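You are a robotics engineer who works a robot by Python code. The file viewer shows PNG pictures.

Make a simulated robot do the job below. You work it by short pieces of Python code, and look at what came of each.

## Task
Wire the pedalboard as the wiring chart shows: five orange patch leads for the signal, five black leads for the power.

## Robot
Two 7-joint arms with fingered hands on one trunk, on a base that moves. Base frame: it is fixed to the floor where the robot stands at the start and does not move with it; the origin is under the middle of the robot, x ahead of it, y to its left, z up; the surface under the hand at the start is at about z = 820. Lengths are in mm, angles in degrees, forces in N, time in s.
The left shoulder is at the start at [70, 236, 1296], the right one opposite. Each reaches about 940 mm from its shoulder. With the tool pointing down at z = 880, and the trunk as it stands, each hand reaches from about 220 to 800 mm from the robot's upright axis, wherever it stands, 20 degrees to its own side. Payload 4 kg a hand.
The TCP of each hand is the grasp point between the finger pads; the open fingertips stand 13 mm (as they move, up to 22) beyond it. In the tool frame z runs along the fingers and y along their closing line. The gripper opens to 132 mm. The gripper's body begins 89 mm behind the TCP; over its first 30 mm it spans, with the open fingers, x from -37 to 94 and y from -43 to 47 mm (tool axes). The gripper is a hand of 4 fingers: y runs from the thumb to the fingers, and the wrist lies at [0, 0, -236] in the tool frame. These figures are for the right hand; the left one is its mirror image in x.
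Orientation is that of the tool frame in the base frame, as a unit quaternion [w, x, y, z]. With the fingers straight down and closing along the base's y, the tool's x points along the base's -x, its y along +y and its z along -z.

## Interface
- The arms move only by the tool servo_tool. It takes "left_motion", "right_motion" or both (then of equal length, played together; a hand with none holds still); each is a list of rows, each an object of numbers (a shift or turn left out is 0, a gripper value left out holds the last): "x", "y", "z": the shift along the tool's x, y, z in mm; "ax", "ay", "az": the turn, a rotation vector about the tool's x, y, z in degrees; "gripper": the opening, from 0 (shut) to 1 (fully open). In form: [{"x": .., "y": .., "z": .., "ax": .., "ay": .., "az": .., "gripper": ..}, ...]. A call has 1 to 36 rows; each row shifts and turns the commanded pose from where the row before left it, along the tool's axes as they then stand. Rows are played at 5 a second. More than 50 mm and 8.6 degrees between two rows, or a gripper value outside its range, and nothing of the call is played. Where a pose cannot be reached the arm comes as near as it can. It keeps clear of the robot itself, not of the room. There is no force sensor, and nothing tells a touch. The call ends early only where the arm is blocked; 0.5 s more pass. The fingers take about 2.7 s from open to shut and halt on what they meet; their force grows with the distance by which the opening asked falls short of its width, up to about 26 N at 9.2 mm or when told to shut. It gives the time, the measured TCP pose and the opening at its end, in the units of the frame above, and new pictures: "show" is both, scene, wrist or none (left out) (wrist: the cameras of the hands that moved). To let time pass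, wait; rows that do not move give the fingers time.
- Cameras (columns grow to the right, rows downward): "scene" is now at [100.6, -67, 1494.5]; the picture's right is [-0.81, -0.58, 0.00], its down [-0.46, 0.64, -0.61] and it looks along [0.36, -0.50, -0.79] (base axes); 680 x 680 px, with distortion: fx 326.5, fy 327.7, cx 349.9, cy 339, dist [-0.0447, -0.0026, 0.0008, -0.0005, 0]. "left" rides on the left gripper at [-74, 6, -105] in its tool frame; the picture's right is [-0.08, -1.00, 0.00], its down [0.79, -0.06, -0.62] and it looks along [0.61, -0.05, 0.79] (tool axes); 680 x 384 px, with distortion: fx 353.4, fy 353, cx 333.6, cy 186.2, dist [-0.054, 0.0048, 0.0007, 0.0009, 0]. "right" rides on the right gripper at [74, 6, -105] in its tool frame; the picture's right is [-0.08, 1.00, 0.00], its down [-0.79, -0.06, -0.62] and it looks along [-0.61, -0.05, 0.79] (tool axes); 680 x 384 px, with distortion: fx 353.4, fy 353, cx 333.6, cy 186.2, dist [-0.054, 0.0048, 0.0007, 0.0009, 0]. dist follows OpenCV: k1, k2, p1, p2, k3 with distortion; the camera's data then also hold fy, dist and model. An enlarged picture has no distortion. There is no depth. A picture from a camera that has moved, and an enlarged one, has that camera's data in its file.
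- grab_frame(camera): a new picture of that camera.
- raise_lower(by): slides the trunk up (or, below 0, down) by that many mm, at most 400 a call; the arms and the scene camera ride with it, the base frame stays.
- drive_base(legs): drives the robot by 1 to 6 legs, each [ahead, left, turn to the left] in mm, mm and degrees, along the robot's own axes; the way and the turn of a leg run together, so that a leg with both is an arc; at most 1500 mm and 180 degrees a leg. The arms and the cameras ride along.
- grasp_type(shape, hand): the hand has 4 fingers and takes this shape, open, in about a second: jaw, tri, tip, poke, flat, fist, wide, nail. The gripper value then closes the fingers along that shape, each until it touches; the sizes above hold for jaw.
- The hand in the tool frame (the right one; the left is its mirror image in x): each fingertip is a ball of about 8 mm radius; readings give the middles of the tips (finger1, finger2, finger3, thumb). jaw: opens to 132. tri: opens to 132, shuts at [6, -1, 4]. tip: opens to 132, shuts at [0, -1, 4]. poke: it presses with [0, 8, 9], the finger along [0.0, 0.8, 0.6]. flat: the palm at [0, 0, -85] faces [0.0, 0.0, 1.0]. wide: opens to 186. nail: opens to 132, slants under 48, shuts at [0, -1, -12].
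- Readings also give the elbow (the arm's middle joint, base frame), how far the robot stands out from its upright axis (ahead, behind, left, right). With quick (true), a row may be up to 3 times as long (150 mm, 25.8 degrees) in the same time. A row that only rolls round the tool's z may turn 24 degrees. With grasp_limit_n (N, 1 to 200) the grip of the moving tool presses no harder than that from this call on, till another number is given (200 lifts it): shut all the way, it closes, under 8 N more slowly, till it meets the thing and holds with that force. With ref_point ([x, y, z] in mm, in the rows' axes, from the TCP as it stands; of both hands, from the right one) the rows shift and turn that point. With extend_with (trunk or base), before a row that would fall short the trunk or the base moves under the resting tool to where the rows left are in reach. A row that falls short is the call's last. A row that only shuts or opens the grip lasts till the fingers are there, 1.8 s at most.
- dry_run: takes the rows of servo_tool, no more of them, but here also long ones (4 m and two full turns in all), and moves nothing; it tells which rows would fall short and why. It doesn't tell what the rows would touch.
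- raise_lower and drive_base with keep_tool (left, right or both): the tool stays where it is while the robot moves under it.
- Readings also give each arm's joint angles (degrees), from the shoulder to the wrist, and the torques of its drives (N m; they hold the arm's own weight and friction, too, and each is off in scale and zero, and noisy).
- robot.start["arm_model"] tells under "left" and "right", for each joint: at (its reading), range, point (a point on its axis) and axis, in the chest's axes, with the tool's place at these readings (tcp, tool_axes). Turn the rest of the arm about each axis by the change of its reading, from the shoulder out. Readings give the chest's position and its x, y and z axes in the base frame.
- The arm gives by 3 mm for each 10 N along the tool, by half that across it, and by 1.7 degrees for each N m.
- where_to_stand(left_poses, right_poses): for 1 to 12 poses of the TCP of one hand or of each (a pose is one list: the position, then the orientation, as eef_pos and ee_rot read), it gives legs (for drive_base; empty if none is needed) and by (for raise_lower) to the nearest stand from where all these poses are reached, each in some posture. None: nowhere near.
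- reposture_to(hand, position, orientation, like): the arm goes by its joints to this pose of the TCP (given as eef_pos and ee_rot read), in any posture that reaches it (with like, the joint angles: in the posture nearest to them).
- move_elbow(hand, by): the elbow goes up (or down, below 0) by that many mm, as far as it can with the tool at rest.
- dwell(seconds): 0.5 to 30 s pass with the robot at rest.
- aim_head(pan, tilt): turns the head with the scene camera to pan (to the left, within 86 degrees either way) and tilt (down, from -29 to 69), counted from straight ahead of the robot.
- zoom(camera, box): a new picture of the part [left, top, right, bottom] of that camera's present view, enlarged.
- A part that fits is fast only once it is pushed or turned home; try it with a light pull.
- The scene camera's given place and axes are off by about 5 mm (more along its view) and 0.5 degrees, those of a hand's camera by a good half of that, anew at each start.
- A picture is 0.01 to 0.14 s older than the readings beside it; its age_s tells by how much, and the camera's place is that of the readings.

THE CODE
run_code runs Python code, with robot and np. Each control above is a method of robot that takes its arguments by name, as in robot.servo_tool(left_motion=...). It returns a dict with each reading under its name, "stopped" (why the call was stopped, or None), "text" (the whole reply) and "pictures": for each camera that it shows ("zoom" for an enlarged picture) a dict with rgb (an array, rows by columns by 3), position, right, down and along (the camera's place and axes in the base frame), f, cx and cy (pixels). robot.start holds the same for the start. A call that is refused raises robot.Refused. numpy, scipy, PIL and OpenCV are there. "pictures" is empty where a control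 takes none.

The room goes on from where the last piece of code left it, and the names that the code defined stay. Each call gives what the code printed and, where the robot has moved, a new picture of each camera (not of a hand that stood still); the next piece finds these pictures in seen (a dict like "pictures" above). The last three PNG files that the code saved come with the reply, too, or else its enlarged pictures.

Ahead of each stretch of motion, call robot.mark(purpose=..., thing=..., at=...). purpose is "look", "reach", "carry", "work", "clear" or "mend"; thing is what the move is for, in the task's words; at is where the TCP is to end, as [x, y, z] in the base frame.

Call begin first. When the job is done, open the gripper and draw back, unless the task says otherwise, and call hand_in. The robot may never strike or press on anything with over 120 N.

Request:
begin()

```text
The code runs in /workdir/runs/start0.
clock: 0.0
left_eef_pos: [485.0, -10.1, 1166.7]
left_ee_rot: [-0.001, 0.0, 1.0, 0.001]
left_gripper_width: 131.5
left_shape: jaw
left_fingertips: [[-22.9, 73.1, 4.9], [0.2, 73.7, 4.9], [22.7, 74.2, 4.9], [0.5, -75.5, 3.4]]
left_joint angles: [125.0, 8.6, -102.7, 94.0, -80.6, 33.9, -95.7]
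left_joint torques: [17.78, 3.62, 6.37, -4.14, 0.01, -0.06, -0.07]
left_elbow: [360.3, 258.0, 1492.6]
right_eef_pos: [418.9, -533.2, 1163.9]
right_ee_rot: [0.0, 0.0, 1.0, 0.001]
right_gripper_width: 132.0
right_shape: jaw
right_fingertips: [[23.4, 73.5, 5.5], [0.0, 73.7, 5.3], [-23.0, 73.7, 4.5], [0.2, -75.1, 3.8]]
right_joint angles: [-6.1, 125.5, 3.8, 100.6, -78.9, 33.9, 17.2]
right_joint torques: [11.46, 13.99, 6.88, -4.32, -0.11, -0.07, -0.03]
right_elbow: [122.9, -518.0, 1496.9]
trunk travel left (down, up): [-775.0, 165.0]
robot x, y, heading: [0.2, -3.2, -0.1]
stands out: [586.0, 288.0, 318.0, 620.0]
chest position: [3.7, -1.5, 1294.4]
chest axes: [[1.0, 0.0, -0.003], [0.0, 1.0, 0.0018], [0.003, -0.0018, 1.0]]
head pan, tilt: [-54.3, 52.0]
at 0 s; pictures: scene, right, left
```

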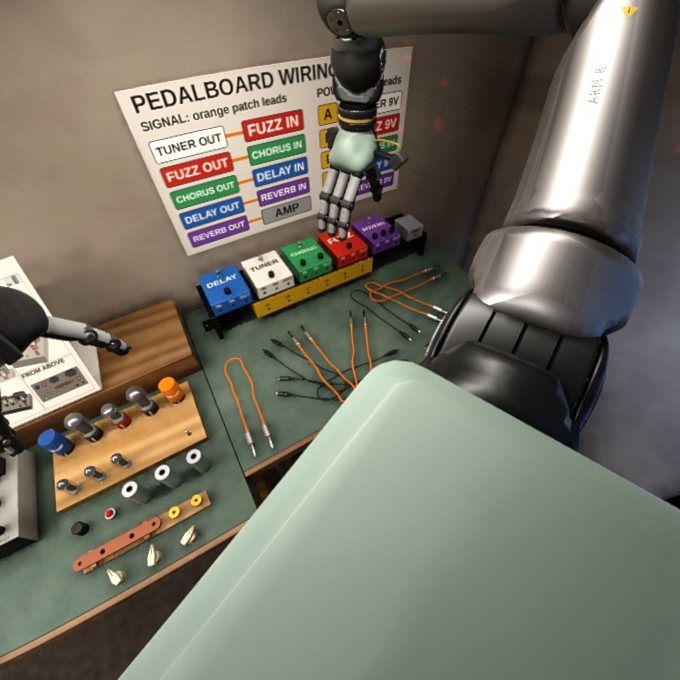

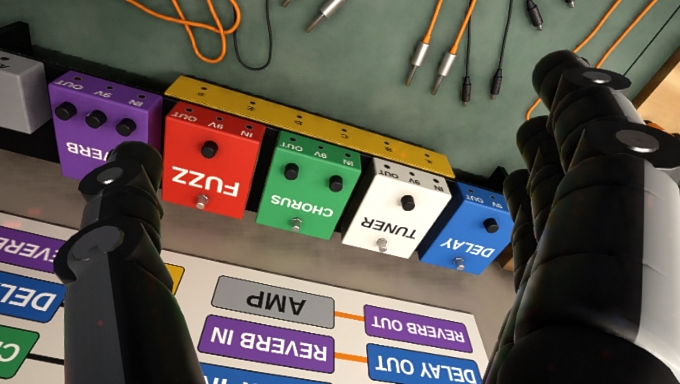

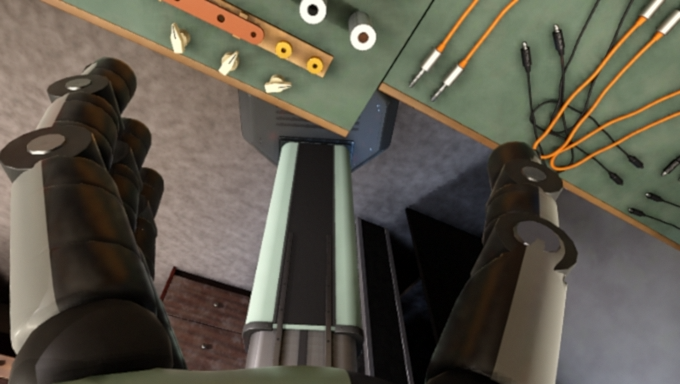

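```python
import json, pickle
from PIL import Image
print(robot.start.keys())
for k,v in robot.start.items():
    if k not in('pictures','text'): print(k, v)
for c,p in robot.start['pictures'].items():
    print(c,{k:(v if k!='rgb' else v.shape) for k,v in p.items()})
z=robot.zoom(camera='scene',box=[100,30,440,270]); Image.fromarray(z['pictures']['zoom']['rgb']).save('a.png')
print({k:(v if k!='rgb' else v.shape) for k,v in z['pictures']['zoom'].items()})
z=robot.zoom(camera='scene',box=[190,200,470,480]); Image.fromarray(z['pictures']['zoom']['rgb']).save('b.png')
z=robot.zoom(camera='right',box=[0,0,340,192]); Image.fromarray(z['pictures']['zoom']['rgb']).save('c.png')
```

```text
dict_keys(['stopped', 'text', 'clock', 'left_eef_pos', 'left_ee_rot', 'left_gripper_width', 'left_shape', 'left_fingertips', 'left_joint angles', 'left_joint torques', 'left_elbow', 'right_eef_pos', 'right_ee_rot', 'right_gripper_width', 'right_shape', 'right_fingertips', 'right_joint angles', 'right_joint torques', 'right_elbow', 'trunk travel left (down, up)', 'robot x, y, heading', 'stands out', 'chest position', 'chest axes', 'head pan, tilt', 'pictures', 'arm_model'])
stopped None
clock 0.0
left_eef_pos [485.0, -10.1, 1166.7]
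left_ee_rot [-0.001, 0.0, 1.0, 0.001]
left_gripper_width 131.5
left_shape jaw
left_fingertips [[-22.9, 73.1, 4.9], [0.2, 73.7, 4.9], [22.7, 74.2, 4.9], [0.5, -75.5, 3.4]]
left_joint angles [125.0, 8.6, -102.7, 94.0, -80.6, 33.9, -95.7]
left_joint torques [17.78, 3.62, 6.37, -4.14, 0.01, -0.06, -0.07]
left_elbow [360.3, 258.0, 1492.6]
right_eef_pos [418.9, -533.2, 1163.9]
right_ee_rot [0.0, 0.0, 1.0, 0.001]
right_gripper_width 132.0
right_shape jaw
right_fingertips [[23.4, 73.5, 5.5], [0.0, 73.7, 5.3], [-23.0, 73.7, 4.5], [0.2, -75.1, 3.8]]
right_joint angles [-6.1, 125.5, 3.8, 100.6, -78.9, 33.9, 17.2]
right_joint torques [11.46, 13.99, 6.88, -4.32, -0.11, -0.07, -0.03]
right_elbow [122.9, -518.0, 1496.9]
trunk travel left (down, up) [-775.0, 165.0]
robot x, y, heading [0.2, -3.2, -0.1]
stands out [586.0, 288.0, 318.0, 620.0]
chest position [3.7, -1.5, 1294.4]
chest axes [[1.0, 0.0, -0.003], [0.0, 1.0, 0.0018], [0.003, -0.0018, 1.0]]
head pan, tilt [-54.3, 52.0]
arm_model {'left': {'at': [125.05, 8.61, -102.67, 93.98, -80.56, 33.92, -95.67], 'range': [[-66.0, 170.0], [-23.0, 147.0], [-147.0, 147.0], [2.0, 144.0], [-84.0, 84.0], [-115.0, 115.0], [-172.0, 172.0]], 'point': [[66.1, 164.6, 0.2], [66.1, 237.9, 0.0], [150.3, 253.6, 59.4], [354.4, 260.0, 195.1], [433.2, -10.0, 175.6], [477.1, -5.8, 110.7], [477.4, -6.0, 55.7]], 'axis': [[0.0, -1.0, 0.0018], [-0.5767, 0.0015, 0.8169], [-0.8077, -0.1508, -0.5699], [0.5358, 0.2154, -0.8164], [-0.8229, -0.0834, -0.5621], [-0.0987, 0.9951, -0.0031], [-0.0051, 0.0026, 1.0]], 'slides': [False, False, False, False, False, False, False], 'tcp': [478.3, -6.5, -125.6], 'tool_axes': [[-1.0, 0.0, -0.0051], [0.0, 1.0, -0.0026], [0.0051, -0.0026, -1.0]]}, 'right': {'at': [-6.08, 125.5, 3.81, 100.59, -78.94, 33.85, 17.19], 'range': [[-66.0, 170.0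], [-23.0, 147.0], [-147.0, 147.0], [2.0, 144.0], [-84.0, 84.0], [-115.0, 115.0], [-172.0, 172.0]], 'point': [[66.1, -159.9, 0.8], [66.1, -233.1, 0.9], [72.3, -317.9, 61.3], [118.2, -514.3, 200.5], [397.6, -486.8, 174.8], [410.8, -528.7, 109.8], [411.1, -528.8, 54.8]], 'axis': [[0.0, -1.0, 0.0018], [-0.9947, 0.0002, 0.103], [0.0598, -0.813, 0.5791], [0.0177, 0.5809, 0.8137], [0.2422, -0.7921, 0.5603], [0.9554, 0.2952, 0.0043], [0.0053, -0.0024, -1.0]], 'slides': [False, False, False, False, False, False, False], 'tcp': [412.1, -529.2, -126.6], 'tool_axes': [[-1.0, 0.0005, -0.0053], [0.0005, 1.0, -0.0024], [0.0053, -0.0024, -1.0]]}}
scene {'position': array([ 100.6,  -67. , 1494.5]), 'right': array([-0.8119, -0.5838,  0.0014]), 'down': array([-0.4618,  0.6409, -0.6132]), 'along': array([ 0.3571, -0.4985, -0.7899]), 'f': 326.5, 'cx': 349.9, 'cy': 339.0, 'fy': 327.7, 'dist': array([-0.0447, -0.0026,  0.0008, -0.0005,  0.    ]), 'model': 'radial', 'age_s': 0.046, 'rgb': (680, 680, 3)}
right {'position': array([ 345.5, -526.3, 1270. ]), 'right': array([ 7.74e-02,  9.97e-01, -9.00e-04]), 'down': array([ 0.7856, -0.0605,  0.6157]), 'along': array([ 0.6138, -0.0483, -0.788 ]), 'f': 353.4, 'cx': 333.6, 'cy': 186.2, 'fy': 353.0, 'dist': array([-0.054 ,  0.0048,  0.0007,  0.0009,  0.    ]), 'model': 'radial', 'age_s': 0.024, 'rgb': (384, 680, 3)}
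left {'position': array([ 561. ,   -6.4, 1272.6]), 'right': array([ 0.0761, -0.9971, -0.0029]), 'down': array([-0.7848, -0.0617,  0.6167]), 'along': array([-0.615 , -0.0446, -0.7872]), 'f': 353.4, 'cx': 333.6, 'cy': 186.2, 'fy': 353.0, 'dist': array([-0.054 ,  0.0048,  0.0007,  0.0009,  0.    ]), 'model': 'radial', 'age_s': 0.026, 'rgb': (384, 680, 3)}
{'position': array([ 100.6,  -67. , 1494.5]), 'right': array([-0.8119, -0.5838,  0.0014]), 'down': array([-0.4618,  0.6409, -0.6132]), 'along': array([ 0.3571, -0.4985, -0.7899]), 'f': 601.4, 'cx': 504.3, 'cy': 715.2, 'age_s': 0.046, 'rgb': (680, 680, 3)}
at 0 s; pictures: a.png, b.png, c.png
```

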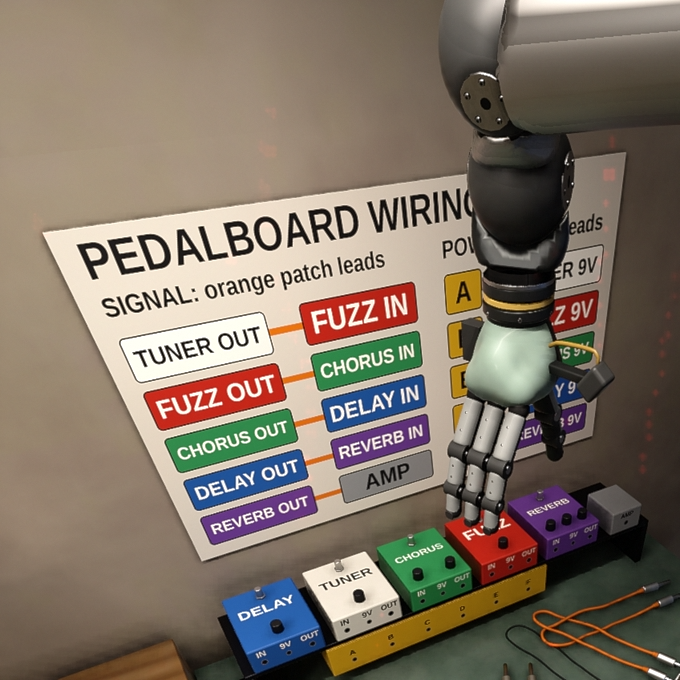

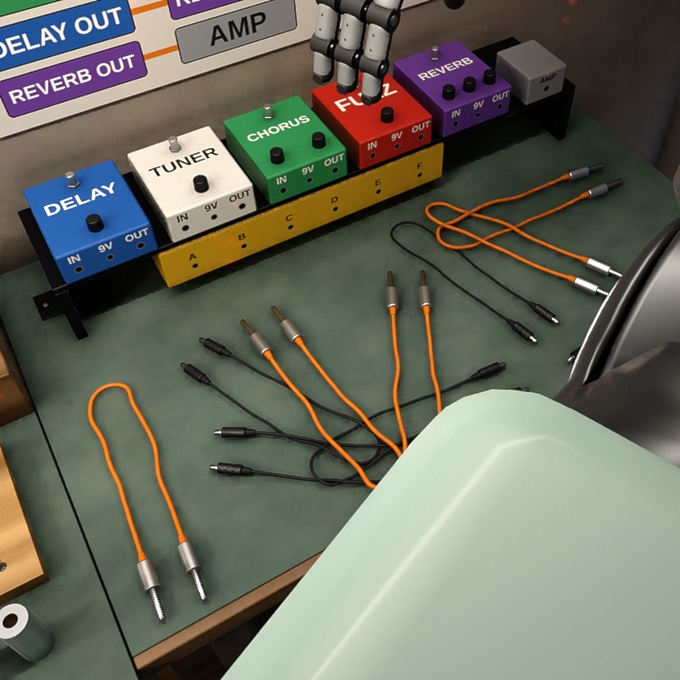

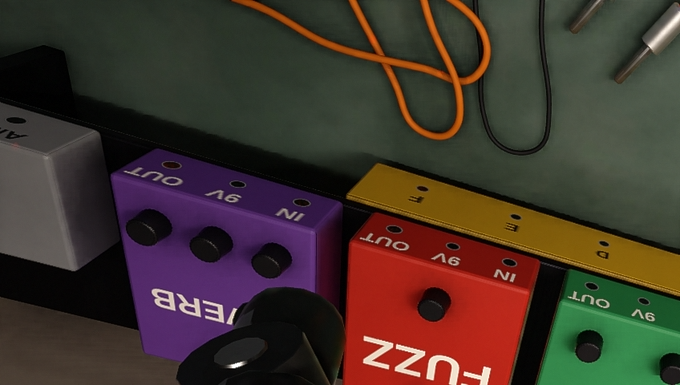

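```python
import cv2
from scipy.spatial.transform import Rotation as Rot
np.set_printoptions(precision=2,suppress=True,linewidth=160)
def ray(p,u,v):
    K=np.array([[p['f'],0,p['cx']],[0,p.get('fy',p['f']),p['cy']],[0,0,1.]])
    d=p.get('dist',None)
    if d is None: xy=np.array([(u-K[0,2])/K[0,0],(v-K[1,2])/K[1,1]])
    else: xy=cv2.undistortPoints(np.array([[[u,v]]],float),K,np.array(d,float))[0,0]
    r=xy[0]*np.array(p['right'])+xy[1]*np.array(p['down'])+np.array(p['along'])
    return np.array(p['position'],float), r/np.linalg.norm(r)
def onz(p,u,v,z):
    o,r=ray(p,u,v); return o+r*(z-o[2])/r[2]
def proj(p,X):
    X=np.atleast_2d(np.array(X,float))-np.array(p['position'])
    c=np.stack([X@p['right'],X@p['down'],X@p['along']],1)
    K=np.array([[p['f'],0,p['cx']],[0,p.get('fy',p['f']),p['cy']],[0,0,1.]])
    d=p.get('dist',None); d=np.zeros(5) if d is None else np.array(d,float)
    return cv2.projectPoints(c,np.zeros(3),np.zeros(3),K,d)[0][:,0]
def tri(obs):
    A=np.zeros((3,3));b=np.zeros(3);R=[]
    for p,u,v in obs:
        o,r=ray(p,u,v);M=np.eye(3)-np.outer(r,r);A+=M;b+=M@o;R.append((o,M))
    X=np.linalg.solve(A,b)
    return X,[round(float(np.linalg.norm(M@(X-o))),1) for o,M in R]
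def zoom(cam,box,name=None):
    p=robot.zoom(camera=cam,box=[int(b) for b in box])['pictures']['zoom']
    if name: Image.fromarray(p['rgb']).save(name)
    return p
S0=robot.start['pictures']
zb=zoom('scene',[190,200,470,480]); zc=zoom('right',[0,0,340,192])
for n,a,b in [('revIN',(455,119),(301,203)),('revOUT',(498,108),(171,165)),('F',(419,174),(423,188)),('D',(335,208),(604,243)),('fuzzIN',(373,156),(509,262)),('amp',(547,87),(16,120))]:
    print(n,tri([(zb,*a),(zc,*b)]))
print('plug tip',tri([(zb,390,272),(zc,620,80)]))
print('plug tip',tri([(S0['scene'],254,456),(S0['left'],412,87)]))
print('plug tip',tri([(S0['scene'],272,447),(S0['left'],432,99)]))
for u,v in [(380,88),(680,248),(348,137),(130,25)]: print(onz(S0['left'],u,v,820))
for u,v in [(246,473),(315,437),(255,515),(0,655)]: print(onz(S0['scene'],u,v,820))
```

```text
revIN (array([ 481.52, -737.32,  927.55]), [3.3, 3.3])
revOUT (array([ 461.18, -808.01,  911.45]), [4.6, 4.6])
F (array([ 502.79, -695.86,  861.96]), [2.8, 2.8])
D (array([ 548.58, -585.33,  863.75]), [1.7, 1.7])
fuzzIN (array([ 530.39, -636.63,  915.73]), [1.2, 1.2])
amp (array([ 426.62, -862.16,  926.1 ]), [3.5, 3.5])
plug tip (array([ 453.65, -564.41,  832.13]), [1.6, 1.6])
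plug tip (array([ 385.99, -126.5 ,  823.33]), [3.5, 3.5])
plug tip (array([ 369.95, -160.61,  819.48]), [5.5, 5.5])
[379.3  -81.29 820.  ]
[ 105.87 -732.08  820.  ]
[300.67 -46.12 820.  ]
[439.06 236.64 820.  ]
[376.78 -96.51 820.  ]
[ 312.19 -235.61  820.  ]
[307.36 -52.81 820.  ]
[489.2  366.13 820.  ]
at 0 s; pictures: 005_zoom.png, 006_zoom.png
```

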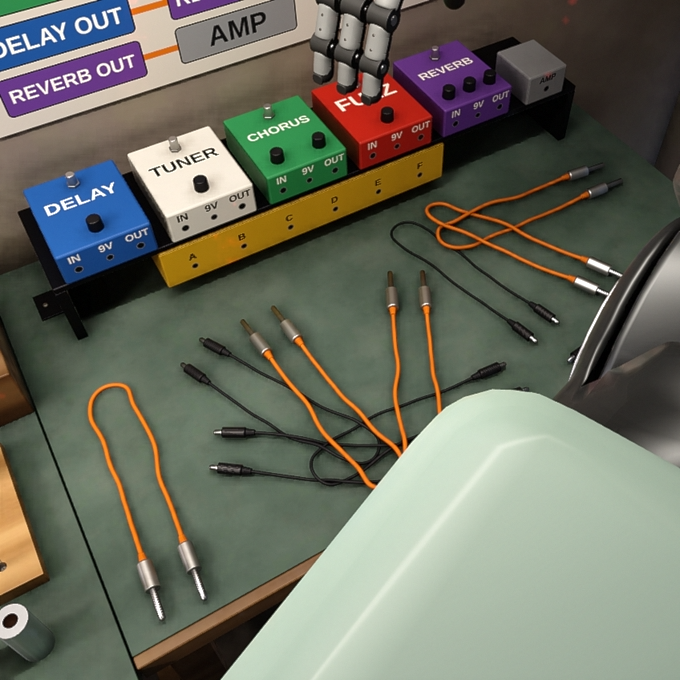

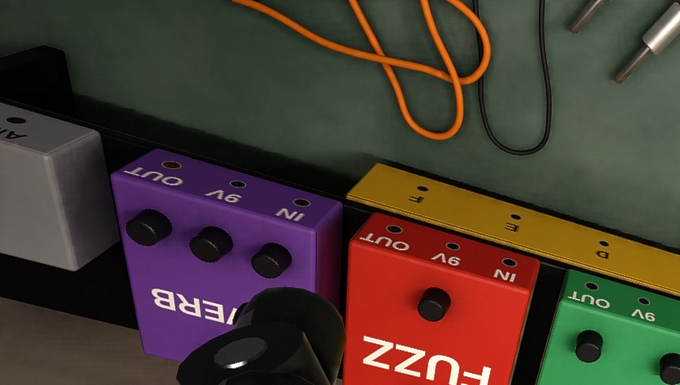

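```python
p=zoom('left',[220,60,680,384])
im=(255*(p['rgb']/255.)**0.5).astype(np.uint8); Image.fromarray(im).save('a.png')
for u,v in [(406,208),(440,222),(500,225),(360,220),(386,222),(176,268),(250,290),(395,95),(390,145),(355,165),(240,95),(240,135),(280,165)]:
    print((u,v),onz(S0['left'],u,v,0),onz(S0['left'],u,v,250))
```

```text
(406, 208) [-538.9  -435.99    0.  ] [-322.83 -351.6   250.  ]
(440, 222) [-617.94 -624.79    0.  ] [-386.34 -503.31  250.  ]
(500, 225) [-615.82 -936.4     0.  ] [-384.64 -753.71  250.  ]
(360, 220) [-634.98 -224.85    0.  ] [-400.03 -181.93  250.  ]
(386, 222) [-638.52 -355.48    0.  ] [-402.88 -286.9   250.  ]
(176, 268) [-1094.24   772.23     0.  ] [-769.07  619.27  250.  ]
(250, 290) [-1263.41   362.35     0.  ] [-905.01  289.91  250.  ]
(395, 95) [  26.92 -278.45    0.  ] [ 131.84 -225.    250.  ]
(390, 145) [-195.38 -297.68    0.  ] [ -46.79 -240.46  250.  ]
(355, 165) [-308.42 -162.75    0.  ] [-137.62 -132.03  250.  ]
(240, 95) [-17.84 313.24   0.  ] [ 95.87 250.45 250.  ]
(240, 135) [-195.15  327.67    0.  ] [-46.61 262.04 250.  ]
(280, 165) [-333.87  164.5     0.  ] [-158.07  130.93  250.  ]
at 0 s; pictures: a.png
```

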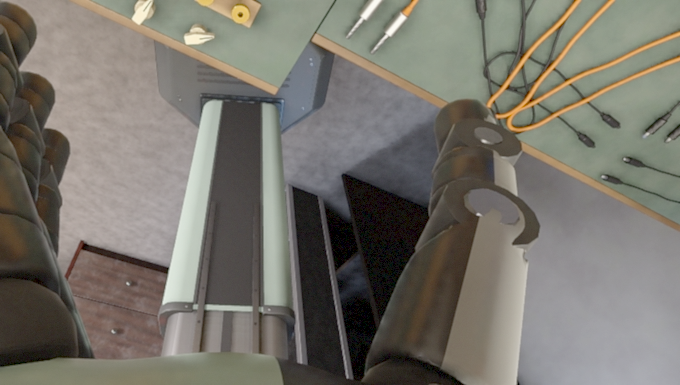

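```python
TH=np.radians(-22.8)
def setT(th):
    global TH,N,T,RT
    TH=th;N=np.array([np.cos(TH),np.sin(TH),0]);T=np.array([-np.sin(TH),np.cos(TH),0]);RT=np.stack([N,T,[0,0,1]],1)
setT(TH)
def toT(X): return np.array(X)@RT
def toB(X): return RT@np.array(X,float)
rough=[]
for nm,p,a,b in [('o1a',zb,(143,561),(162,622)),('o1b',zb,(186,543),(204,601)),('o2a',zb,(266,353),(243,321)),('o2b',zb,(296,339),(274,307)),
 ('o3a',zb,(393,310),(390,272)),('o3b',zb,(425,309),(422,271)),('o4a',zb,(568,177),(603,166)),('o4b',zb,(586,193),(622,182)),('o5a',zb,(588,262),(622,275)),('o5b',zb,(576,281),(608,294)),
 ('k1a',zb,(208,381),(182,365)),('k1b',zb,(227,354),(199,340)),('k2a',zb,(252,433),(215,433)),('k2b',zb,(248,470),(210,467)),('k3a',zb,(475,376),(505,365)),('k4a',zb,(513,324),(536,342)),('k4b',zb,(535,305),(558,322))]:
    A=toT(onz(p,*a,826));B=toT(onz(p,*b,826));d=B-A
    rough.append((nm,A+d*0.3,np.degrees(np.arctan2(d[1],d[0]))))
    print(nm,A,np.linalg.norm(d).round(1),rough[-1][2].round(0))
for u,v in [(650,195),(632,210),(672,160),(608,175),(637,163)]: print(toT(onz(S0['left'],u,v,826)))
for u,v in [(80,270),(141,247),(186,226),(244,205),(283,191),(337,170),(373,156),(423,137),(455,119),(500,108),(547,87)]: print(toT(onz(zb,u,v,915)))
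AM=robot.start['arm_model']
def fk(side,q):
    m=AM[side];R=np.eye(3);t=np.zeros(3);P=[];Ax=[]
    for i in range(7):
        a=np.array(m['axis'][i]);a=a/np.linalg.norm(a);p=np.array(m['point'][i])
        P.append(R@p+t);Ax.append(R@a)
        Ri=Rot.from_rotvec(a*np.radians(q[i]-m['at'][i])).as_matrix()
        t=R@(p-Ri@p)+t;R=R@Ri
    return R@np.array(m['tcp'])+t, R@np.array(m['tool_axes']).T, np.array(P),np.array(Ax)
print(fk('right',AM['right']['at'])[:2])
```

```text
o1a [460.72  23.05 826.  ] 59.7 175.0
o1b [456.53 -16.04 826.  ] 57.7 173.0
o2a [ 612.06 -171.65  826.  ] 53.2 2.0
o2b [ 612.21 -207.78  826.  ] 53.3 0.0
o3a [ 592.21 -319.21  826.  ] 57.7 -28.0
o3b [ 574.78 -350.55  826.  ] 57.8 -30.0
o4a [ 665.04 -630.59  826.  ] 53.7 -97.0
o4b [ 629.2  -630.41  826.  ] 53.9 -99.0
o5a [ 535.2  -553.71  826.  ] 41.7 -151.0
o5b [ 519.28 -522.2   826.  ] 38.9 -152.0
k1a [ 610.69 -104.08  826.  ] 36.7 25.0
k1b [ 632.6  -135.47  826.  ] 37.8 29.0
k2a [ 529.82 -116.23  826.  ] 36.7 59.0
k2b [494.47 -95.27 826.  ] 37.1 54.0
k3a [ 470.78 -345.25  826.  ] 35.7 -98.0
k4a [ 506.11 -421.6   826.  ] 33.6 -170.0
k4b [ 515.21 -459.34  826.  ] 33.4 -169.0
[ 438.17 -434.01  826.  ]
[ 401.13 -436.74  826.  ]
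[ 500.63 -398.37  826.  ]
[ 431.02 -328.87  826.  ]
[ 469.18 -351.07  826.  ]
[738.79 -37.5  915.  ]
[ 737.58 -101.58  915.  ]
[ 742.33 -153.31  915.  ]
[ 739.95 -219.61  915.  ]
[ 738.11 -265.93  915.  ]
[ 737.88 -334.01  915.  ]
[ 737.72 -381.34  915.  ]
[ 736.8  -449.38  915.  ]
[ 745.54 -501.08  915.  ]
[ 734.87 -560.45  915.  ]
[ 739.11 -636.85  915.  ]
(array([ 412.1, -529.2, -126.6]), array([[-1.  ,  0.  ,  0.01],
       [ 0.  ,  1.  , -0.  ],
       [-0.01, -0.  , -1.  ]]))
at 0 s; pictures: none, as the robot has not moved
```

```python
from scipy.optimize import least_squares
Z=np.array([0,0,1.])
def gR(psi,tilt,roll=0,side='right',pitch=0):
    # tool axes in TABLE frame for a plug whose pin points along yaw psi; roll about the plug axis
    ps,th=np.radians([psi,tilt]);d=np.array([np.cos(ps),np.sin(ps),0])
    z=d*np.sin(th)-Z*np.cos(th);x=-d*np.cos(th)-Z*np.sin(th)
    if side=='left':x=-x
    R=np.stack([x,np.cross(z,x),z],1)
    return Rot.from_rotvec(d*np.radians(roll)).as_matrix()@R
def ik(side,p,R,q0,iters=60,w=0.3):
    rg=np.array(AM[side]['range']);q=np.clip(np.array(q0,float),rg[:,0]+1,rg[:,1]-1)
    for it in range(iters):
        pc,Rc,P,Ax=fk(side,q)
        e=np.r_[p-pc,200*Rot.from_matrix(R@Rc.T).as_rotvec()]
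        if np.linalg.norm(e)<0.5:break
        J=np.vstack([np.cross(Ax,pc-P).T,200*Ax.T])
        free=np.ones(7,bool)
        for k in range(3):
            Jf=J*free; dq=np.degrees(Jf.T@np.linalg.solve(Jf@Jf.T+100*np.eye(6),e))
            s=min(1,20/max(1e-9,abs(dq).max()));qn=q+dq*s
            bad=((qn<rg[:,0]+1)|(qn>rg[:,1]-1))&free
            if not bad.any():break
            free&=~bad
        q=np.clip(qn,rg[:,0]+1,rg[:,1]-1)
    return q,np.linalg.norm(e)
rng=np.random.default_rng(0)
def reach(side,p,R,n=6):
    best=None
    for k in range(n):
        q0=np.array([20,60,0,90,-40,0,0.])+ (rng.normal(size=7)*[30,30,30,10,20,30,90] if k else 0)
        q,e=ik(side,p,R,q0)
        if e<2:return q
    return None
import time;t0=time.time()
for (n0,t0_,h) in [(70,-250,1294),(120,-250,1294),(120,-250,1400),(120,-330,1400),(160,-250,1400)]:
  for side in['right','left']:
    out=[]
    for nm,P,psi in rough+[('k5',np.array([420,-435,826]),60),('sD',np.array([710,-37,915]),0),('sA',np.array([710,-637,915]),0),('pA',np.array([715,-150,862]),0)]:
        q=reach(side,P-[n0,t0_,h],gR(psi,25,0,side),4)
        if q is None: out.append(nm)
    print(n0,t0_,h,side,'fail',out)
```

```text
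70 -250 1294 right fail ['o1a', 'o1b', 'o5a', 'k3a', 'k4b', 'sD']
70 -250 1294 left fail ['o1a', 'o4a', 'o4b', 'o5a', 'o5b', 'k4a', 'k4b', 'k5', 'sA']
120 -250 1294 right fail ['o1a', 'o1b', 'o5a', 'o5b', 'k3a']
120 -250 1294 left fail ['o1a', 'o1b', 'o4a', 'o4b', 'o5a', 'o5b', 'k4b', 'k5', 'sA']
120 -250 1400 right fail ['o1a', 'o1b', 'o5a', 'o5b']
120 -250 1400 left fail ['o4a', 'o4b', 'o5a', 'o5b', 'k4a', 'k4b', 'k5', 'sA']
120 -330 1400 right fail ['o1a', 'o1b', 'k4b', 'sD']
120 -330 1400 left fail ['o1b', 'o4a', 'o4b', 'o5a', 'o5b', 'sA']
160 -250 1400 right fail ['o1a', 'o1b', 'o5a', 'k4a']
160 -250 1400 left fail ['o4a', 'o4b', 'o5a', 'o5b', 'k4a', 'k4b', 'sA']
at 0 s; pictures: none, as the robot has not moved
```

```python
hard=[r for r in rough if r[0] in('o1a','o1b','o5a','o5b','k4a','k4b','k3a','o4a')]+[('k5',np.array([420,-435,826]),60),('sD',np.array([710,-37,915]),0),('sA',np.array([710,-637,915]),0)]
for (n0,t0_,h) in [(110,-290,1294),(110,-290,1380),(110,-290,1450),(170,-290,1450),(170,-200,1450)]:
  for tilt in (12,25):
    res={}
    for side in['right','left']:
        res[side]=[nm for nm,P,psi in hard if (side=='right' or P[1]>-470) and reach(side,P-[n0,t0_,h],gR(psi,tilt,0,side),10) is None]
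    print(n0,t0_,h,tilt,res)
```

```text
110 -290 1294 12 {'right': ['o1a', 'o1b', 'o5a', 'o5b', 'k3a', 'sD'], 'left': ['k5']}
110 -290 1294 25 {'right': ['o1a', 'o1b', 'sD'], 'left': ['k4b', 'k5']}
110 -290 1380 12 {'right': ['o1a', 'o1b', 'sD'], 'left': []}
110 -290 1380 25 {'right': ['o1a', 'o1b', 'k4b', 'sD'], 'left': ['k4b']}
110 -290 1450 12 {'right': ['o1a', 'o1b', 'sD'], 'left': ['k4b']}
110 -290 1450 25 {'right': ['o1a', 'o1b', 'sD'], 'left': ['k4a', 'k4b']}
170 -290 1450 12 {'right': ['o1a', 'o1b', 'sD'], 'left': []}
170 -290 1450 25 {'right': ['o1a', 'o1b', 'sD'], 'left': ['k4b']}
170 -200 1450 12 {'right': ['o1a'], 'left': ['k4a', 'k4b', 'k5']}
170 -200 1450 25 {'right': ['o1a', 'o1b'], 'left': ['k4a', 'k4b', 'k5']}
at 0 s; pictures: none, as the robot has not moved
```

```python
al=np.radians(-22.7);D=toB([120,-335,0])[:2]-[0.2,-3.2]
V=np.array([[np.sin(al),-(1-np.cos(al))],[1-np.cos(al),np.sin(al)]])/al
leg=np.linalg.solve(V,D);print(leg)
robot.mark(purpose='reach',thing='stand in front of the pedalboard',at=list(toB([539,-868,1164])))
r=robot.drive_base(legs=[[float(leg[0]),float(leg[1]),-22.7]]);print(r['text'])
ST=r
```

```text
[  50.61 -351.35]
clock: 3.1
left_eef_pos: [424.1, -546.9, 1167.2]
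left_ee_rot: [-0.001, 0.199, 0.98, 0.002]
left_gripper_width: 131.5
left_shape: jaw
left_fingertips: [[-22.9, 73.1, 4.9], [0.2, 73.7, 4.9], [22.7, 74.2, 4.9], [0.5, -75.5, 3.4]]
left_joint angles: [125.0, 8.6, -102.7, 94.0, -80.6, 34.0, -95.7]
left_joint torques: [17.86, 4.05, 6.66, -4.06, 0.1, -0.14, -0.07]
left_elbow: [411.1, -249.7, 1492.1]
right_eef_pos: [159.6, -1003.3, 1164.9]
right_ee_rot: [-0.001, 0.199, 0.98, 0.002]
right_gripper_width: 132.0
right_shape: jaw
right_fingertips: [[23.4, 73.5, 5.5], [0.0, 73.7, 5.3], [-23.0, 73.7, 4.5], [0.2, -75.1, 3.8]]
right_joint angles: [-6.1, 125.5, 3.8, 100.5, -79.0, 33.9, 17.1]
right_joint torques: [11.98, 14.44, 7.04, -4.07, -0.21, -0.06, 0.02]
right_elbow: [-108.5, -870.8, 1494.3]
trunk travel left (down, up): [-775.0, 165.0]
robot x, y, heading: [-18.8, -345.9, -23.0]
stands out: [586.0, 288.0, 317.0, 621.0]
chest position: [-15.8, -351.9, 1295.7]
chest axes: [[0.9208, -0.3899, -0.0031], [0.3899, 0.9208, 0.0025], [0.0018, -0.0035, 1.0]]
head pan, tilt: [-54.3, 52.0]
at 3 s; pictures: scene, right, left
```

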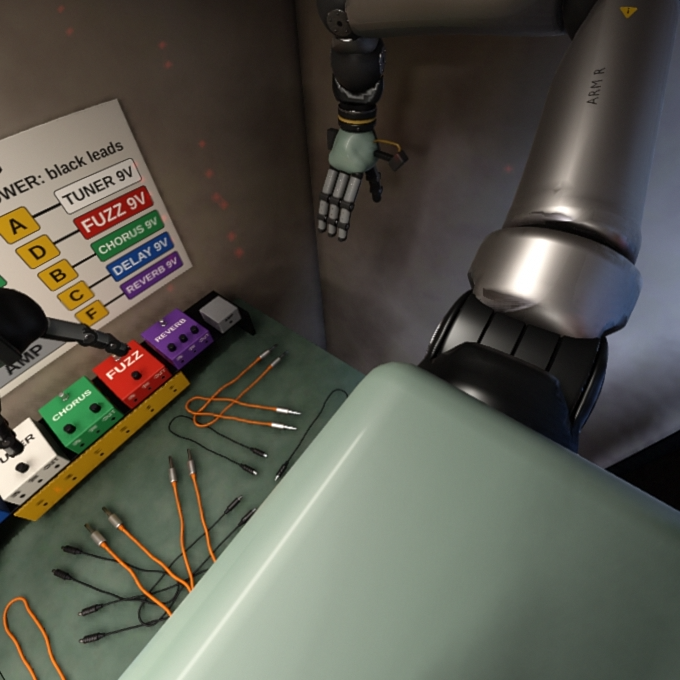

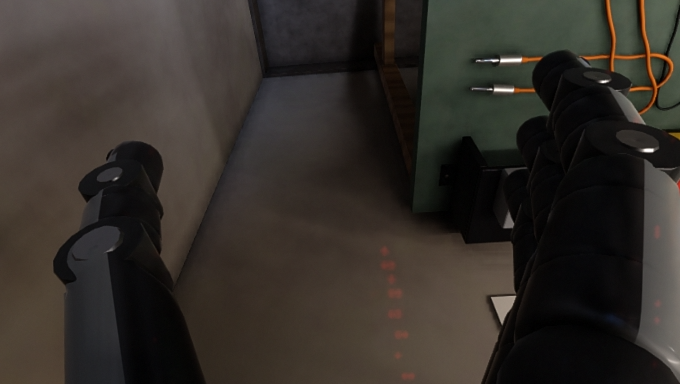

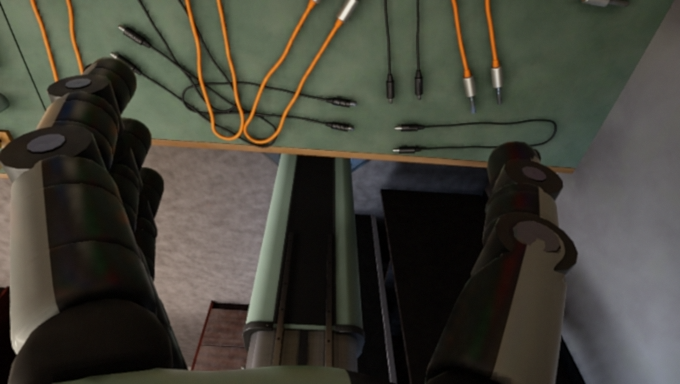

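```python
P1=dict(seen)
zoom('scene',[-10,120,210,340] if False else [0,120,220,340],'a.png')
print('wall corner',toT(onz(seen['right'],265,75,0)),'table right',toT(onz(seen['right'],425,5,820)),toT(onz(seen['right'],413,210,820)))
def q2R(q): return Rot.from_quat([q[1],q[2],q[3],q[0]]).as_matrix()
def R2q(R):
    q=Rot.from_matrix(R).as_quat();return [float(q[3]),float(q[0]),float(q[1]),float(q[2])]
def pose(side):  # measured TCP pose in table axes
    return toT(ST[side+'_eef_pos']),RT.T@q2R(ST[side+'_ee_rot'])
def mkrows(p0,R0,poses,grips=None):
    rows=[];p,R=p0,R0
    for i,(pn,Rn) in enumerate(poses):
        d=R.T@(pn-p);w=np.degrees(Rot.from_matrix(R.T@Rn).as_rotvec())
        row=dict(x=float(d[0]),y=float(d[1]),z=float(d[2]),ax=float(w[0]),ay=float(w[1]),az=float(w[2]))
        if grips is not None and grips[i] is not None: row['gripper']=float(grips[i])
        rows.append(row);p,R=pn,Rn
    return rows
def ypr(R,side):
    # inverse of gR: (psi,tilt,roll) with tilt about tool y last
    x=R[:,0]*(1 if side=='right' else -1);y=R[:,1]*(1 if side=='right' else -1)
    psi=np.degrees(np.arctan2(-y[0],y[1]));roll=np.degrees(np.arcsin(y[2]))
    R0=gR(psi,0,roll,side);tilt=np.degrees(np.arctan2(R[:,2]@(-R0[:,0]*(1 if side=='right' else -1)),R[:,2]@R0[:,2]))
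    return psi,tilt,roll
from scipy.interpolate import PchipInterpolator
def plan(side,way,vmax=40,wmax=8.0,psi0=None,start=None,nmin=1):
    # way: list of (pos, psi, tilt, roll[, speed factor]); smooth path through them, psi is taken unwrapped
    p0,R0=start if start is not None else pose(side);a0=list(ypr(R0,side))
    if psi0 is not None:a0[0]+=360*round((psi0-a0[0])/360)
    K=np.array([list(p0)+a0]+[list(w[0])+list(w[1:4]) for w in way],float)
    sp=[(w[4] if len(w)>4 else vmax) for w in way]
    seg=[max(np.linalg.norm(K[i+1,:3]-K[i,:3])/sp[i],np.linalg.norm(K[i+1,3:]-K[i,3:])/wmax,1e-3) for i in range(len(way))]
    s=np.r_[0,np.cumsum(seg)]
    f=PchipInterpolator(s,K) if len(way)>1 else (lambda u:K[0]+np.outer(np.atleast_1d(u)/s[-1],K[1]-K[0]))
    ss=np.linspace(0,s[-1],600);Q=f(ss);dQ=np.diff(Q,axis=0)
    spd=np.array(sp)[np.clip(np.searchsorted(s,ss[1:]-1e-9)-1,0,len(sp)-1)]
    c=np.r_[0,np.cumsum(np.maximum(np.linalg.norm(dQ[:,:3],axis=1)/spd,np.linalg.norm(dQ[:,3:],axis=1)/wmax)+1e-9)]
    L=c[-1];n=max(nmin,int(np.ceil(L+(1 if L>3 else 0))))
    w=np.ones(n)
    if L>3:w[0]=w[-1]=0.5
    u=np.cumsum(w)/w.sum()*L
    Qn=f(np.interp(u,c,ss))
    return [(k[:3],gR(k[3],k[4],k[5],side)) for k in Qn]
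def dry(side,poses):
    return robot.dry_run(**{side+'_motion':mkrows(*pose(side),poses)})['text']
def brief(side):
    p,R=pose(side);print(side,'t=%.1f'%ST['clock'],p,np.array(ypr(R,side)),'w',ST[side+'_gripper_width'],'q',ST[side+'_joint angles'],'stopped',ST['stopped'])
def go(side,poses,grips=None,**kw):
    global ST
    rows=mkrows(*pose(side),poses,grips)
    for i in range(0,len(rows),36):
        ST=robot.servo_tool(**{side+'_motion':rows[i:i+36]},**kw)
        if ST['stopped'] or 'short' in ST['text']: print(ST['text'][:600]);break
    brief(side)
brief('left');brief('right')
pl=plan('left',[([560,60,1150],-30,15,0)],psi0=-180);print(len(pl),dry('left',pl))
pl=plan('left',[([560,60,1150],-30,15,0)],psi0=180);print(len(pl),dry('left',pl))
```

```text
wall corner [  907.42 -1140.79     0.  ] table right [ 550.58 -754.91  820.  ] [ 872.56 -752.18  820.  ]
left t=3.1 [ 602.89 -339.82 1167.2 ] [179.84   0.16  -0.2 ] w 131.5 q [125.0, 8.6, -102.7, 94.0, -80.6, 34.0, -95.7] stopped None
right t=3.1 [ 535.92 -863.06 1164.9 ] [-0.16 -0.16  0.2 ] w 132.0 q [-6.1, 125.5, 3.8, 100.5, -79.0, 33.9, 17.1] stopped None
20 every row is in reach
left fingertips at the last pose, as now bent (base frame): [[467.0, -187.0, 1138.0], [480.0, -205.0, 1144.0], [494.0, -222.0, 1150.0], [600.0, -114.0, 1145.0]]
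28 left hand would fall short: row 12, 13, 14, 15, 16, 17, 18, 19, 20, 21, 22, 23, 24, 25, 26, 27, 28 (row 12: joint 3, 7 at its end (1 is at the shoulder); short by 13.0 mm and 7.0 degrees; another posture of the arm reaches the last pose; with extend_with the robot looks for a place from which the rows are in reach)
left fingertips at the last pose, as now bent (base frame): [[467.0, -187.0, 1138.0], [481.0, -205.0, 1144.0], [494.0, -223.0, 1150.0], [600.0, -114.0, 1145.0]]
at 3 s; pictures: scene, a.png
```

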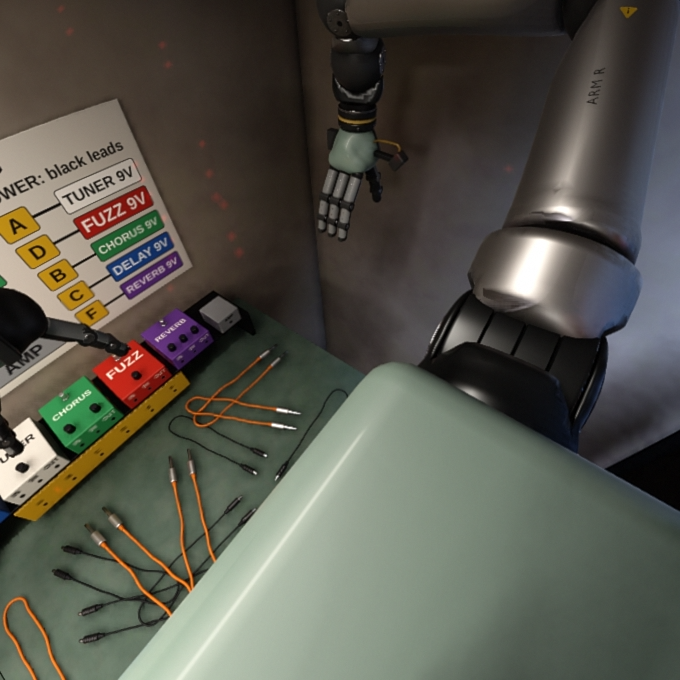

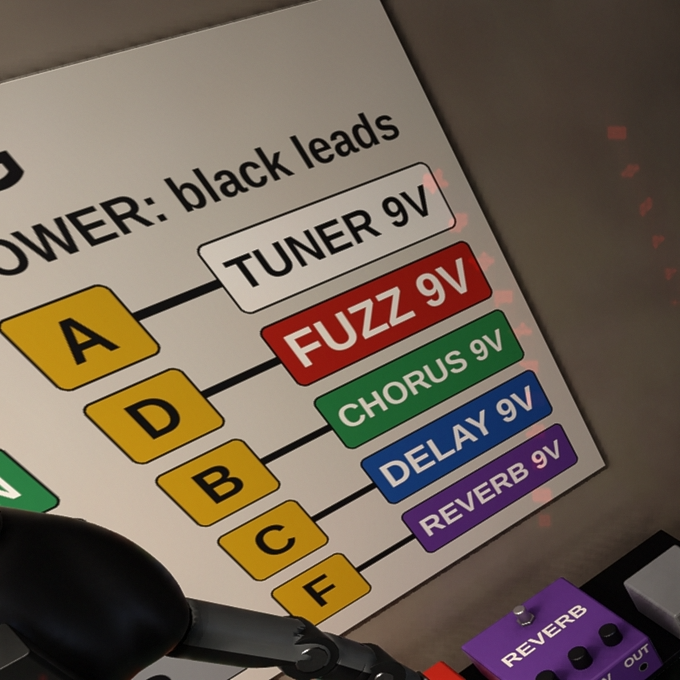

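```python
zl1=[zoom('left',b) for b in ([0,0,240,136],[170,0,410,136],[340,0,580,136],[100,60,340,196],[320,60,560,196])]
pl=plan('left',[([540,70,1130],-25,15,0)],psi0=-180)
robot.mark(purpose='reach',thing='ready place left of the leads',at=list(toB([540,70,1130])))
go('left',pl)
robot.mark(purpose='look',thing='pedalboard and leads',at=list(toB([540,70,1130])))
ST=robot.aim_head(pan=0,tilt=55)
print({k:v for k,v in ST['pictures']['scene'].items() if k!='rgb'})
```

```text
clock: 8.2
left_eef_pos: [521.2, -160.0, 1129.3]
left_ee_rot: [0.056, 0.886, -0.446, 0.111]
left_gripper_width: 131.5
left_shape: jaw
left_fingertips: [[-22.9, 73.1, 4.9], [0.2, 73.7, 4.9], [22.7, 74.2, 4.9], [0.5, -75.5, 3.4]]
left_joint angles: [165.9, 78.0, -145.6, 126.5, -84.2, 18.3, 14.3]
left_joint torques: [7.7, -12.95, 7.14, -2.96, 0.63, 0.02, -0.05]
left_elbow: [312.9, 135.0, 1378.5]
left hand out of reach, approached as far as the arm can: row 20 (row 20: joint 3, 5 at its end (1 is at the shoulder); short by 6.0 mm and 2.0 degrees)
right_eef_pos: [159.9, -1000.5, 1163.9]
right_ee_ro
left t=8.2 [ 542.48   54.48 1129.3 ] [-30.64  14.29  -0.01] w 131.5 q [165.9, 78.0, -145.6, 126.5, -84.2, 18.3, 14.3] stopped None
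{'position': array([ 100.2, -397.6, 1491.5]), 'right': array([-0.39, -0.92, -0.  ]), 'down': array([-0.76,  0.32, -0.57]), 'along': array([ 0.53, -0.22, -0.82]), 'f': 326.5, 'cx': 349.9, 'cy': 339.0, 'fy': 327.7, 'dist': array([-0.04, -0.  ,  0.  , -0.  ,  0.  ]), 'model': 'radial', 'age_s': 0.049}
at 10 s; pictures: scene, left, 016_zoom.png, 017_zoom.png, 018_zoom.png
```

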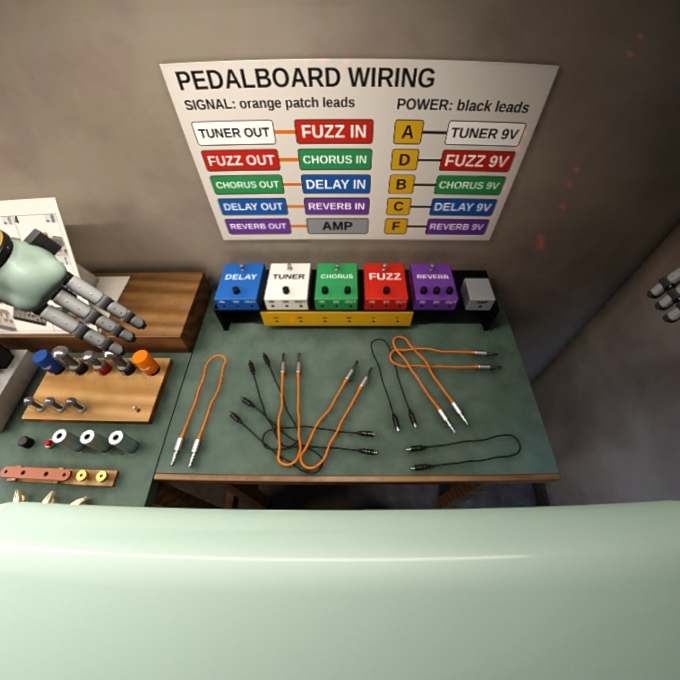

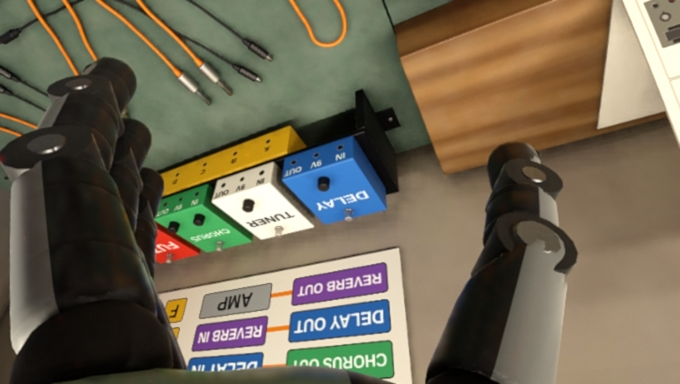

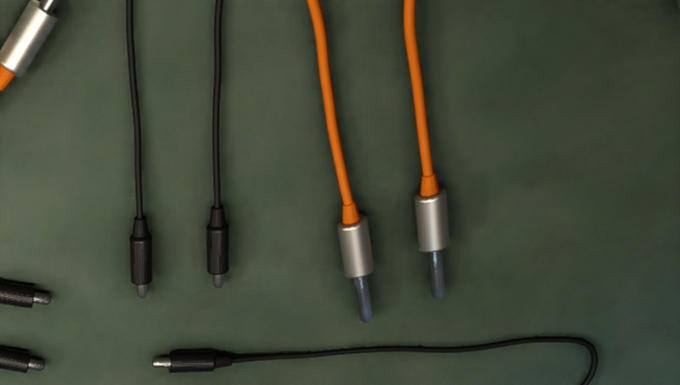

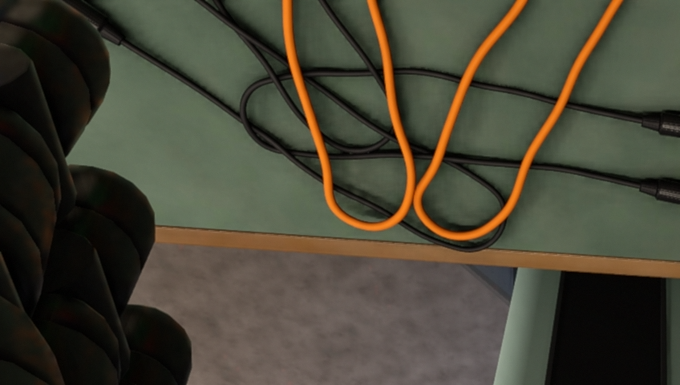

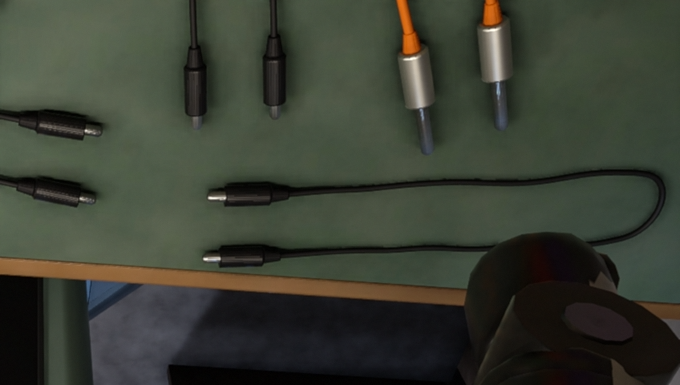

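```python
from PIL import ImageDraw
def ortho(pics,n0,n1,t0,t1,z=824,s=1.5,grid=50,gamma=0.7):
    # image: up = +n, right = -t
    ns=np.arange(n1,n0,-1/s);ts=np.arange(t1,t0,-1/s);TT,NN=np.meshgrid(ts,ns)
    X=np.stack([NN,TT,np.full_like(NN,z)],-1)@RT.T
    out=np.zeros(NN.shape+(3,),np.uint8)
    for p in pics:
        Y=X-p['position'];w=Y@p['along'];u=(Y@p['right'])/w*p['f']+p['cx'];v=(Y@p['down'])/w*p['f']+p['cy']
        H,W=p['rgb'].shape[:2];m=(u>=0)&(u<W-1)&(v>=0)&(v<H-1)&(w>0)
        im=cv2.remap(p['rgb'],u.astype(np.float32),v.astype(np.float32),cv2.INTER_LINEAR);out[m]=im[m]
    out=(255*(out/255.)**gamma).astype(np.uint8)
    I=Image.fromarray(out);d=ImageDraw.Draw(I,'RGBA')
    if grid:
        for n in np.arange(np.ceil(n0/grid)*grid,n1,grid): y=(n1-n)*s;d.line([(0,y),(I.width,y)],fill=(255,255,255,50));d.text((2,y),'%d'%n,fill=(255,255,0))
        for t in np.arange(np.ceil(t0/grid)*grid,t1,grid): x=(t1-t)*s;d.line([(x,0),(x,I.height)],fill=(255,255,255,50));d.text((x+2,2),'%d'%t,fill=(255,255,0))
    return I
def survey(name='map.png',n0=370,n1=760,t0=-760,t1=70,s=1.8,z=824,w=150):
    f=robot.grab_frame(camera='scene')['pictures']['scene']
    c=proj(f,[toB([n,t,z]) for n in(n0,n1) for t in(t0,t1)]);a=np.maximum(c.min(0)-3,0);b=np.minimum(c.max(0)+3,679)
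    ps=[]
    for u in np.arange(a[0],b[0],w-20):
        for v in np.arange(a[1],b[1],w-20):
            uu=min(u,680-w);vv=min(v,680-w);ps.append(zoom('scene',[uu,vv,uu+w,vv+w]))
    I=ortho(ps,n0,n1,t0,t1,z,s);I.save(name);return ps
sv0=survey()
zs1=zoom('scene',[210,240,330,360],'a.png');zs2=zoom('scene',[300,240,420,360],'b.png');zs3=zoom('scene',[390,240,510,360])
```

```text
at 10 s; pictures: map.png, a.png, b.png
```

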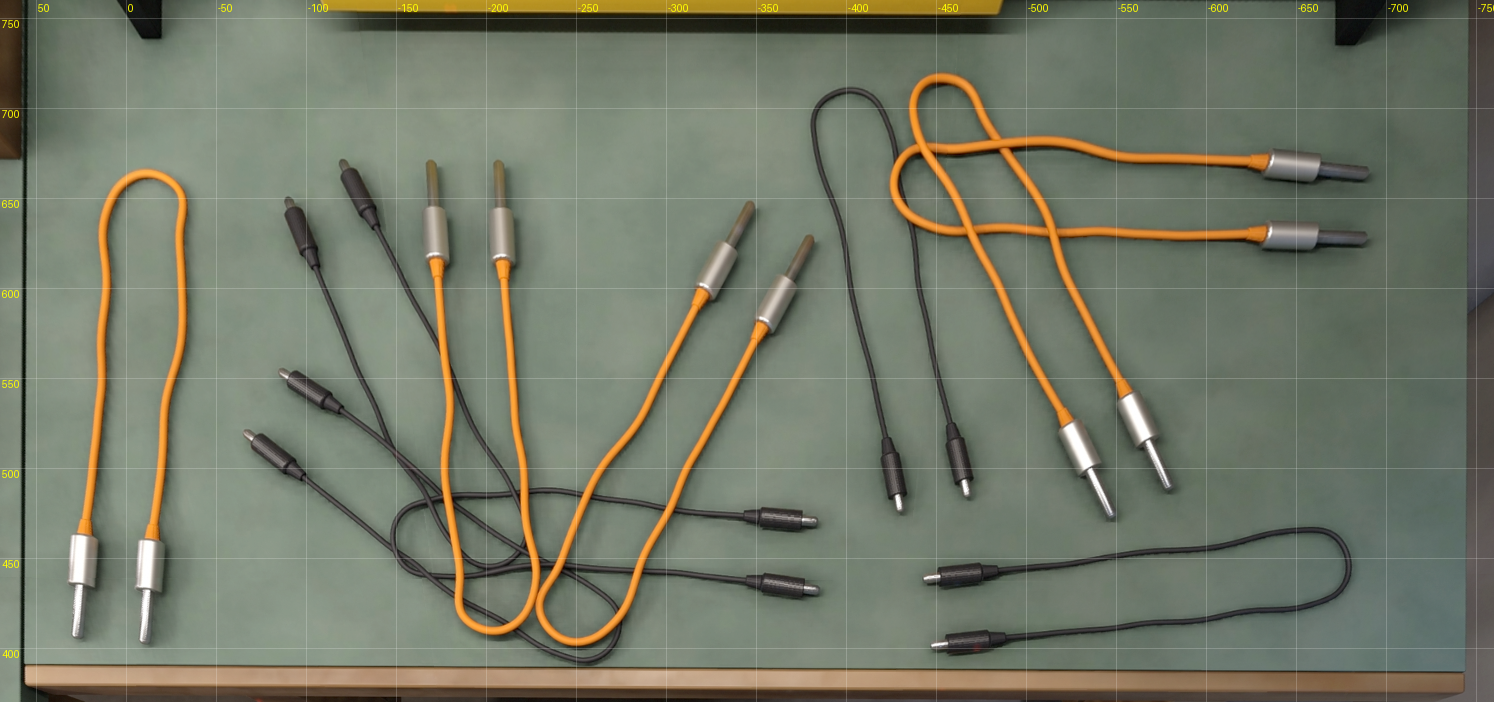

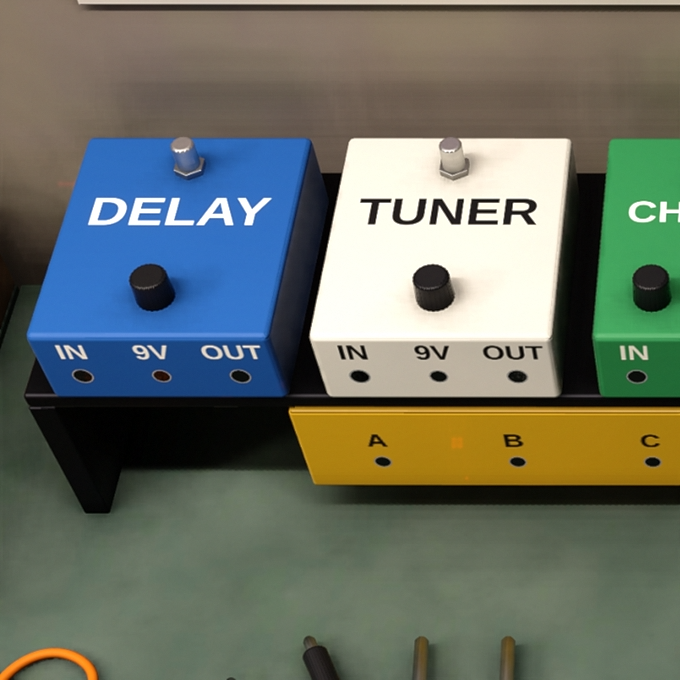

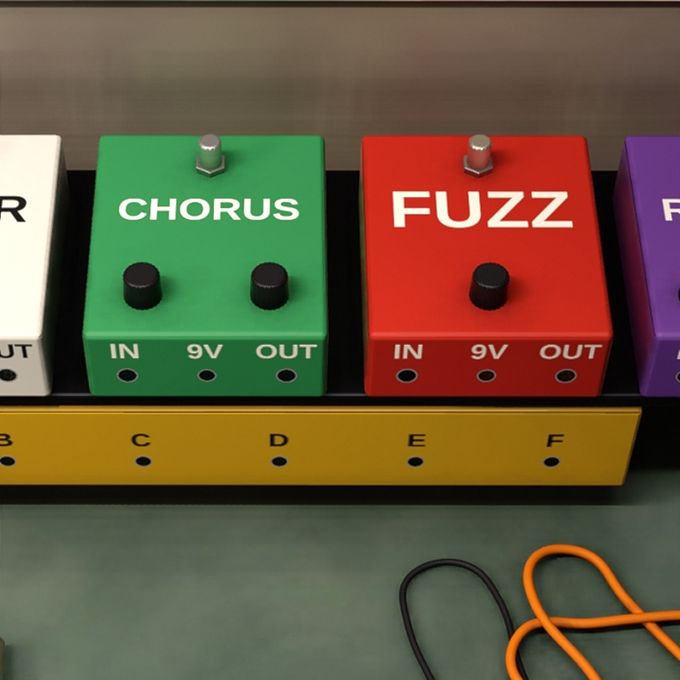

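```python
robot.mark(purpose='reach',thing='first black power lead',at=list(toB([600,-100,950])))
ST=robot.grasp_type(shape='tip',hand='left');print(ST['text'])
zoom('scene',[0,210,170,380],'a.png')
zoom('scene',[225,335,340,450],'b.png')
```

```text
clock: 10.7
left_eef_pos: [521.1, -159.9, 1129.6]
left_ee_rot: [0.056, 0.886, -0.446, 0.111]
left_gripper_width: 131.6
left_shape: tip
left_fingertips: [[-23.6, 99.4, -9.5], [0.2, 73.7, 4.9], [23.1, 98.4, -9.6], [0.5, -75.5, 3.4]]
left_joint angles: [165.9, 78.0, -145.5, 126.5, -84.3, 18.3, 14.3]
left_joint torques: [8.26, -12.62, 6.97, -2.71, 0.55, -0.01, -0.04]
left_elbow: [312.9, 135.0, 1378.5]
right_eef_pos: [159.8, -1000.4, 1163.9]
right_ee_rot: [-0.001, 0.199, 0.98, 0.001]
right_gripper_width: 132.0
right_shape: jaw
right_fingertips: [[23.4, 73.5, 5.5], [0.0, 73.7, 5.3], [-23.0, 73.7, 4.5], [0.2, -75.1, 3.8]]
right_joint angles: [-6.5, 125.4, 3.8, 100.3, -78.7, 33.8, 17.0]
right_joint torques: [11.6, 14.01, 6.84, -4.43, -0.09, -0.06, -0.04]
right_elbow: [-107.0, -874.7, 1495.8]
trunk travel left (down, up): [-775.0, 165.0]
robot x, y, heading: [-18.8, -345.8, -22.9]
stands out: [479.0, 288.0, 649.0, 620.0]
chest position: [-15.0, -347.4, 1296.9]
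chest axes: [[0.9209, -0.3897, -0.0022], [0.3897, 0.9209, 0.0001], [0.002, -0.001, 1.0]]
head pan, tilt: [-0.1, 55.0]
at 11 s; pictures: scene, a.png, b.png
```

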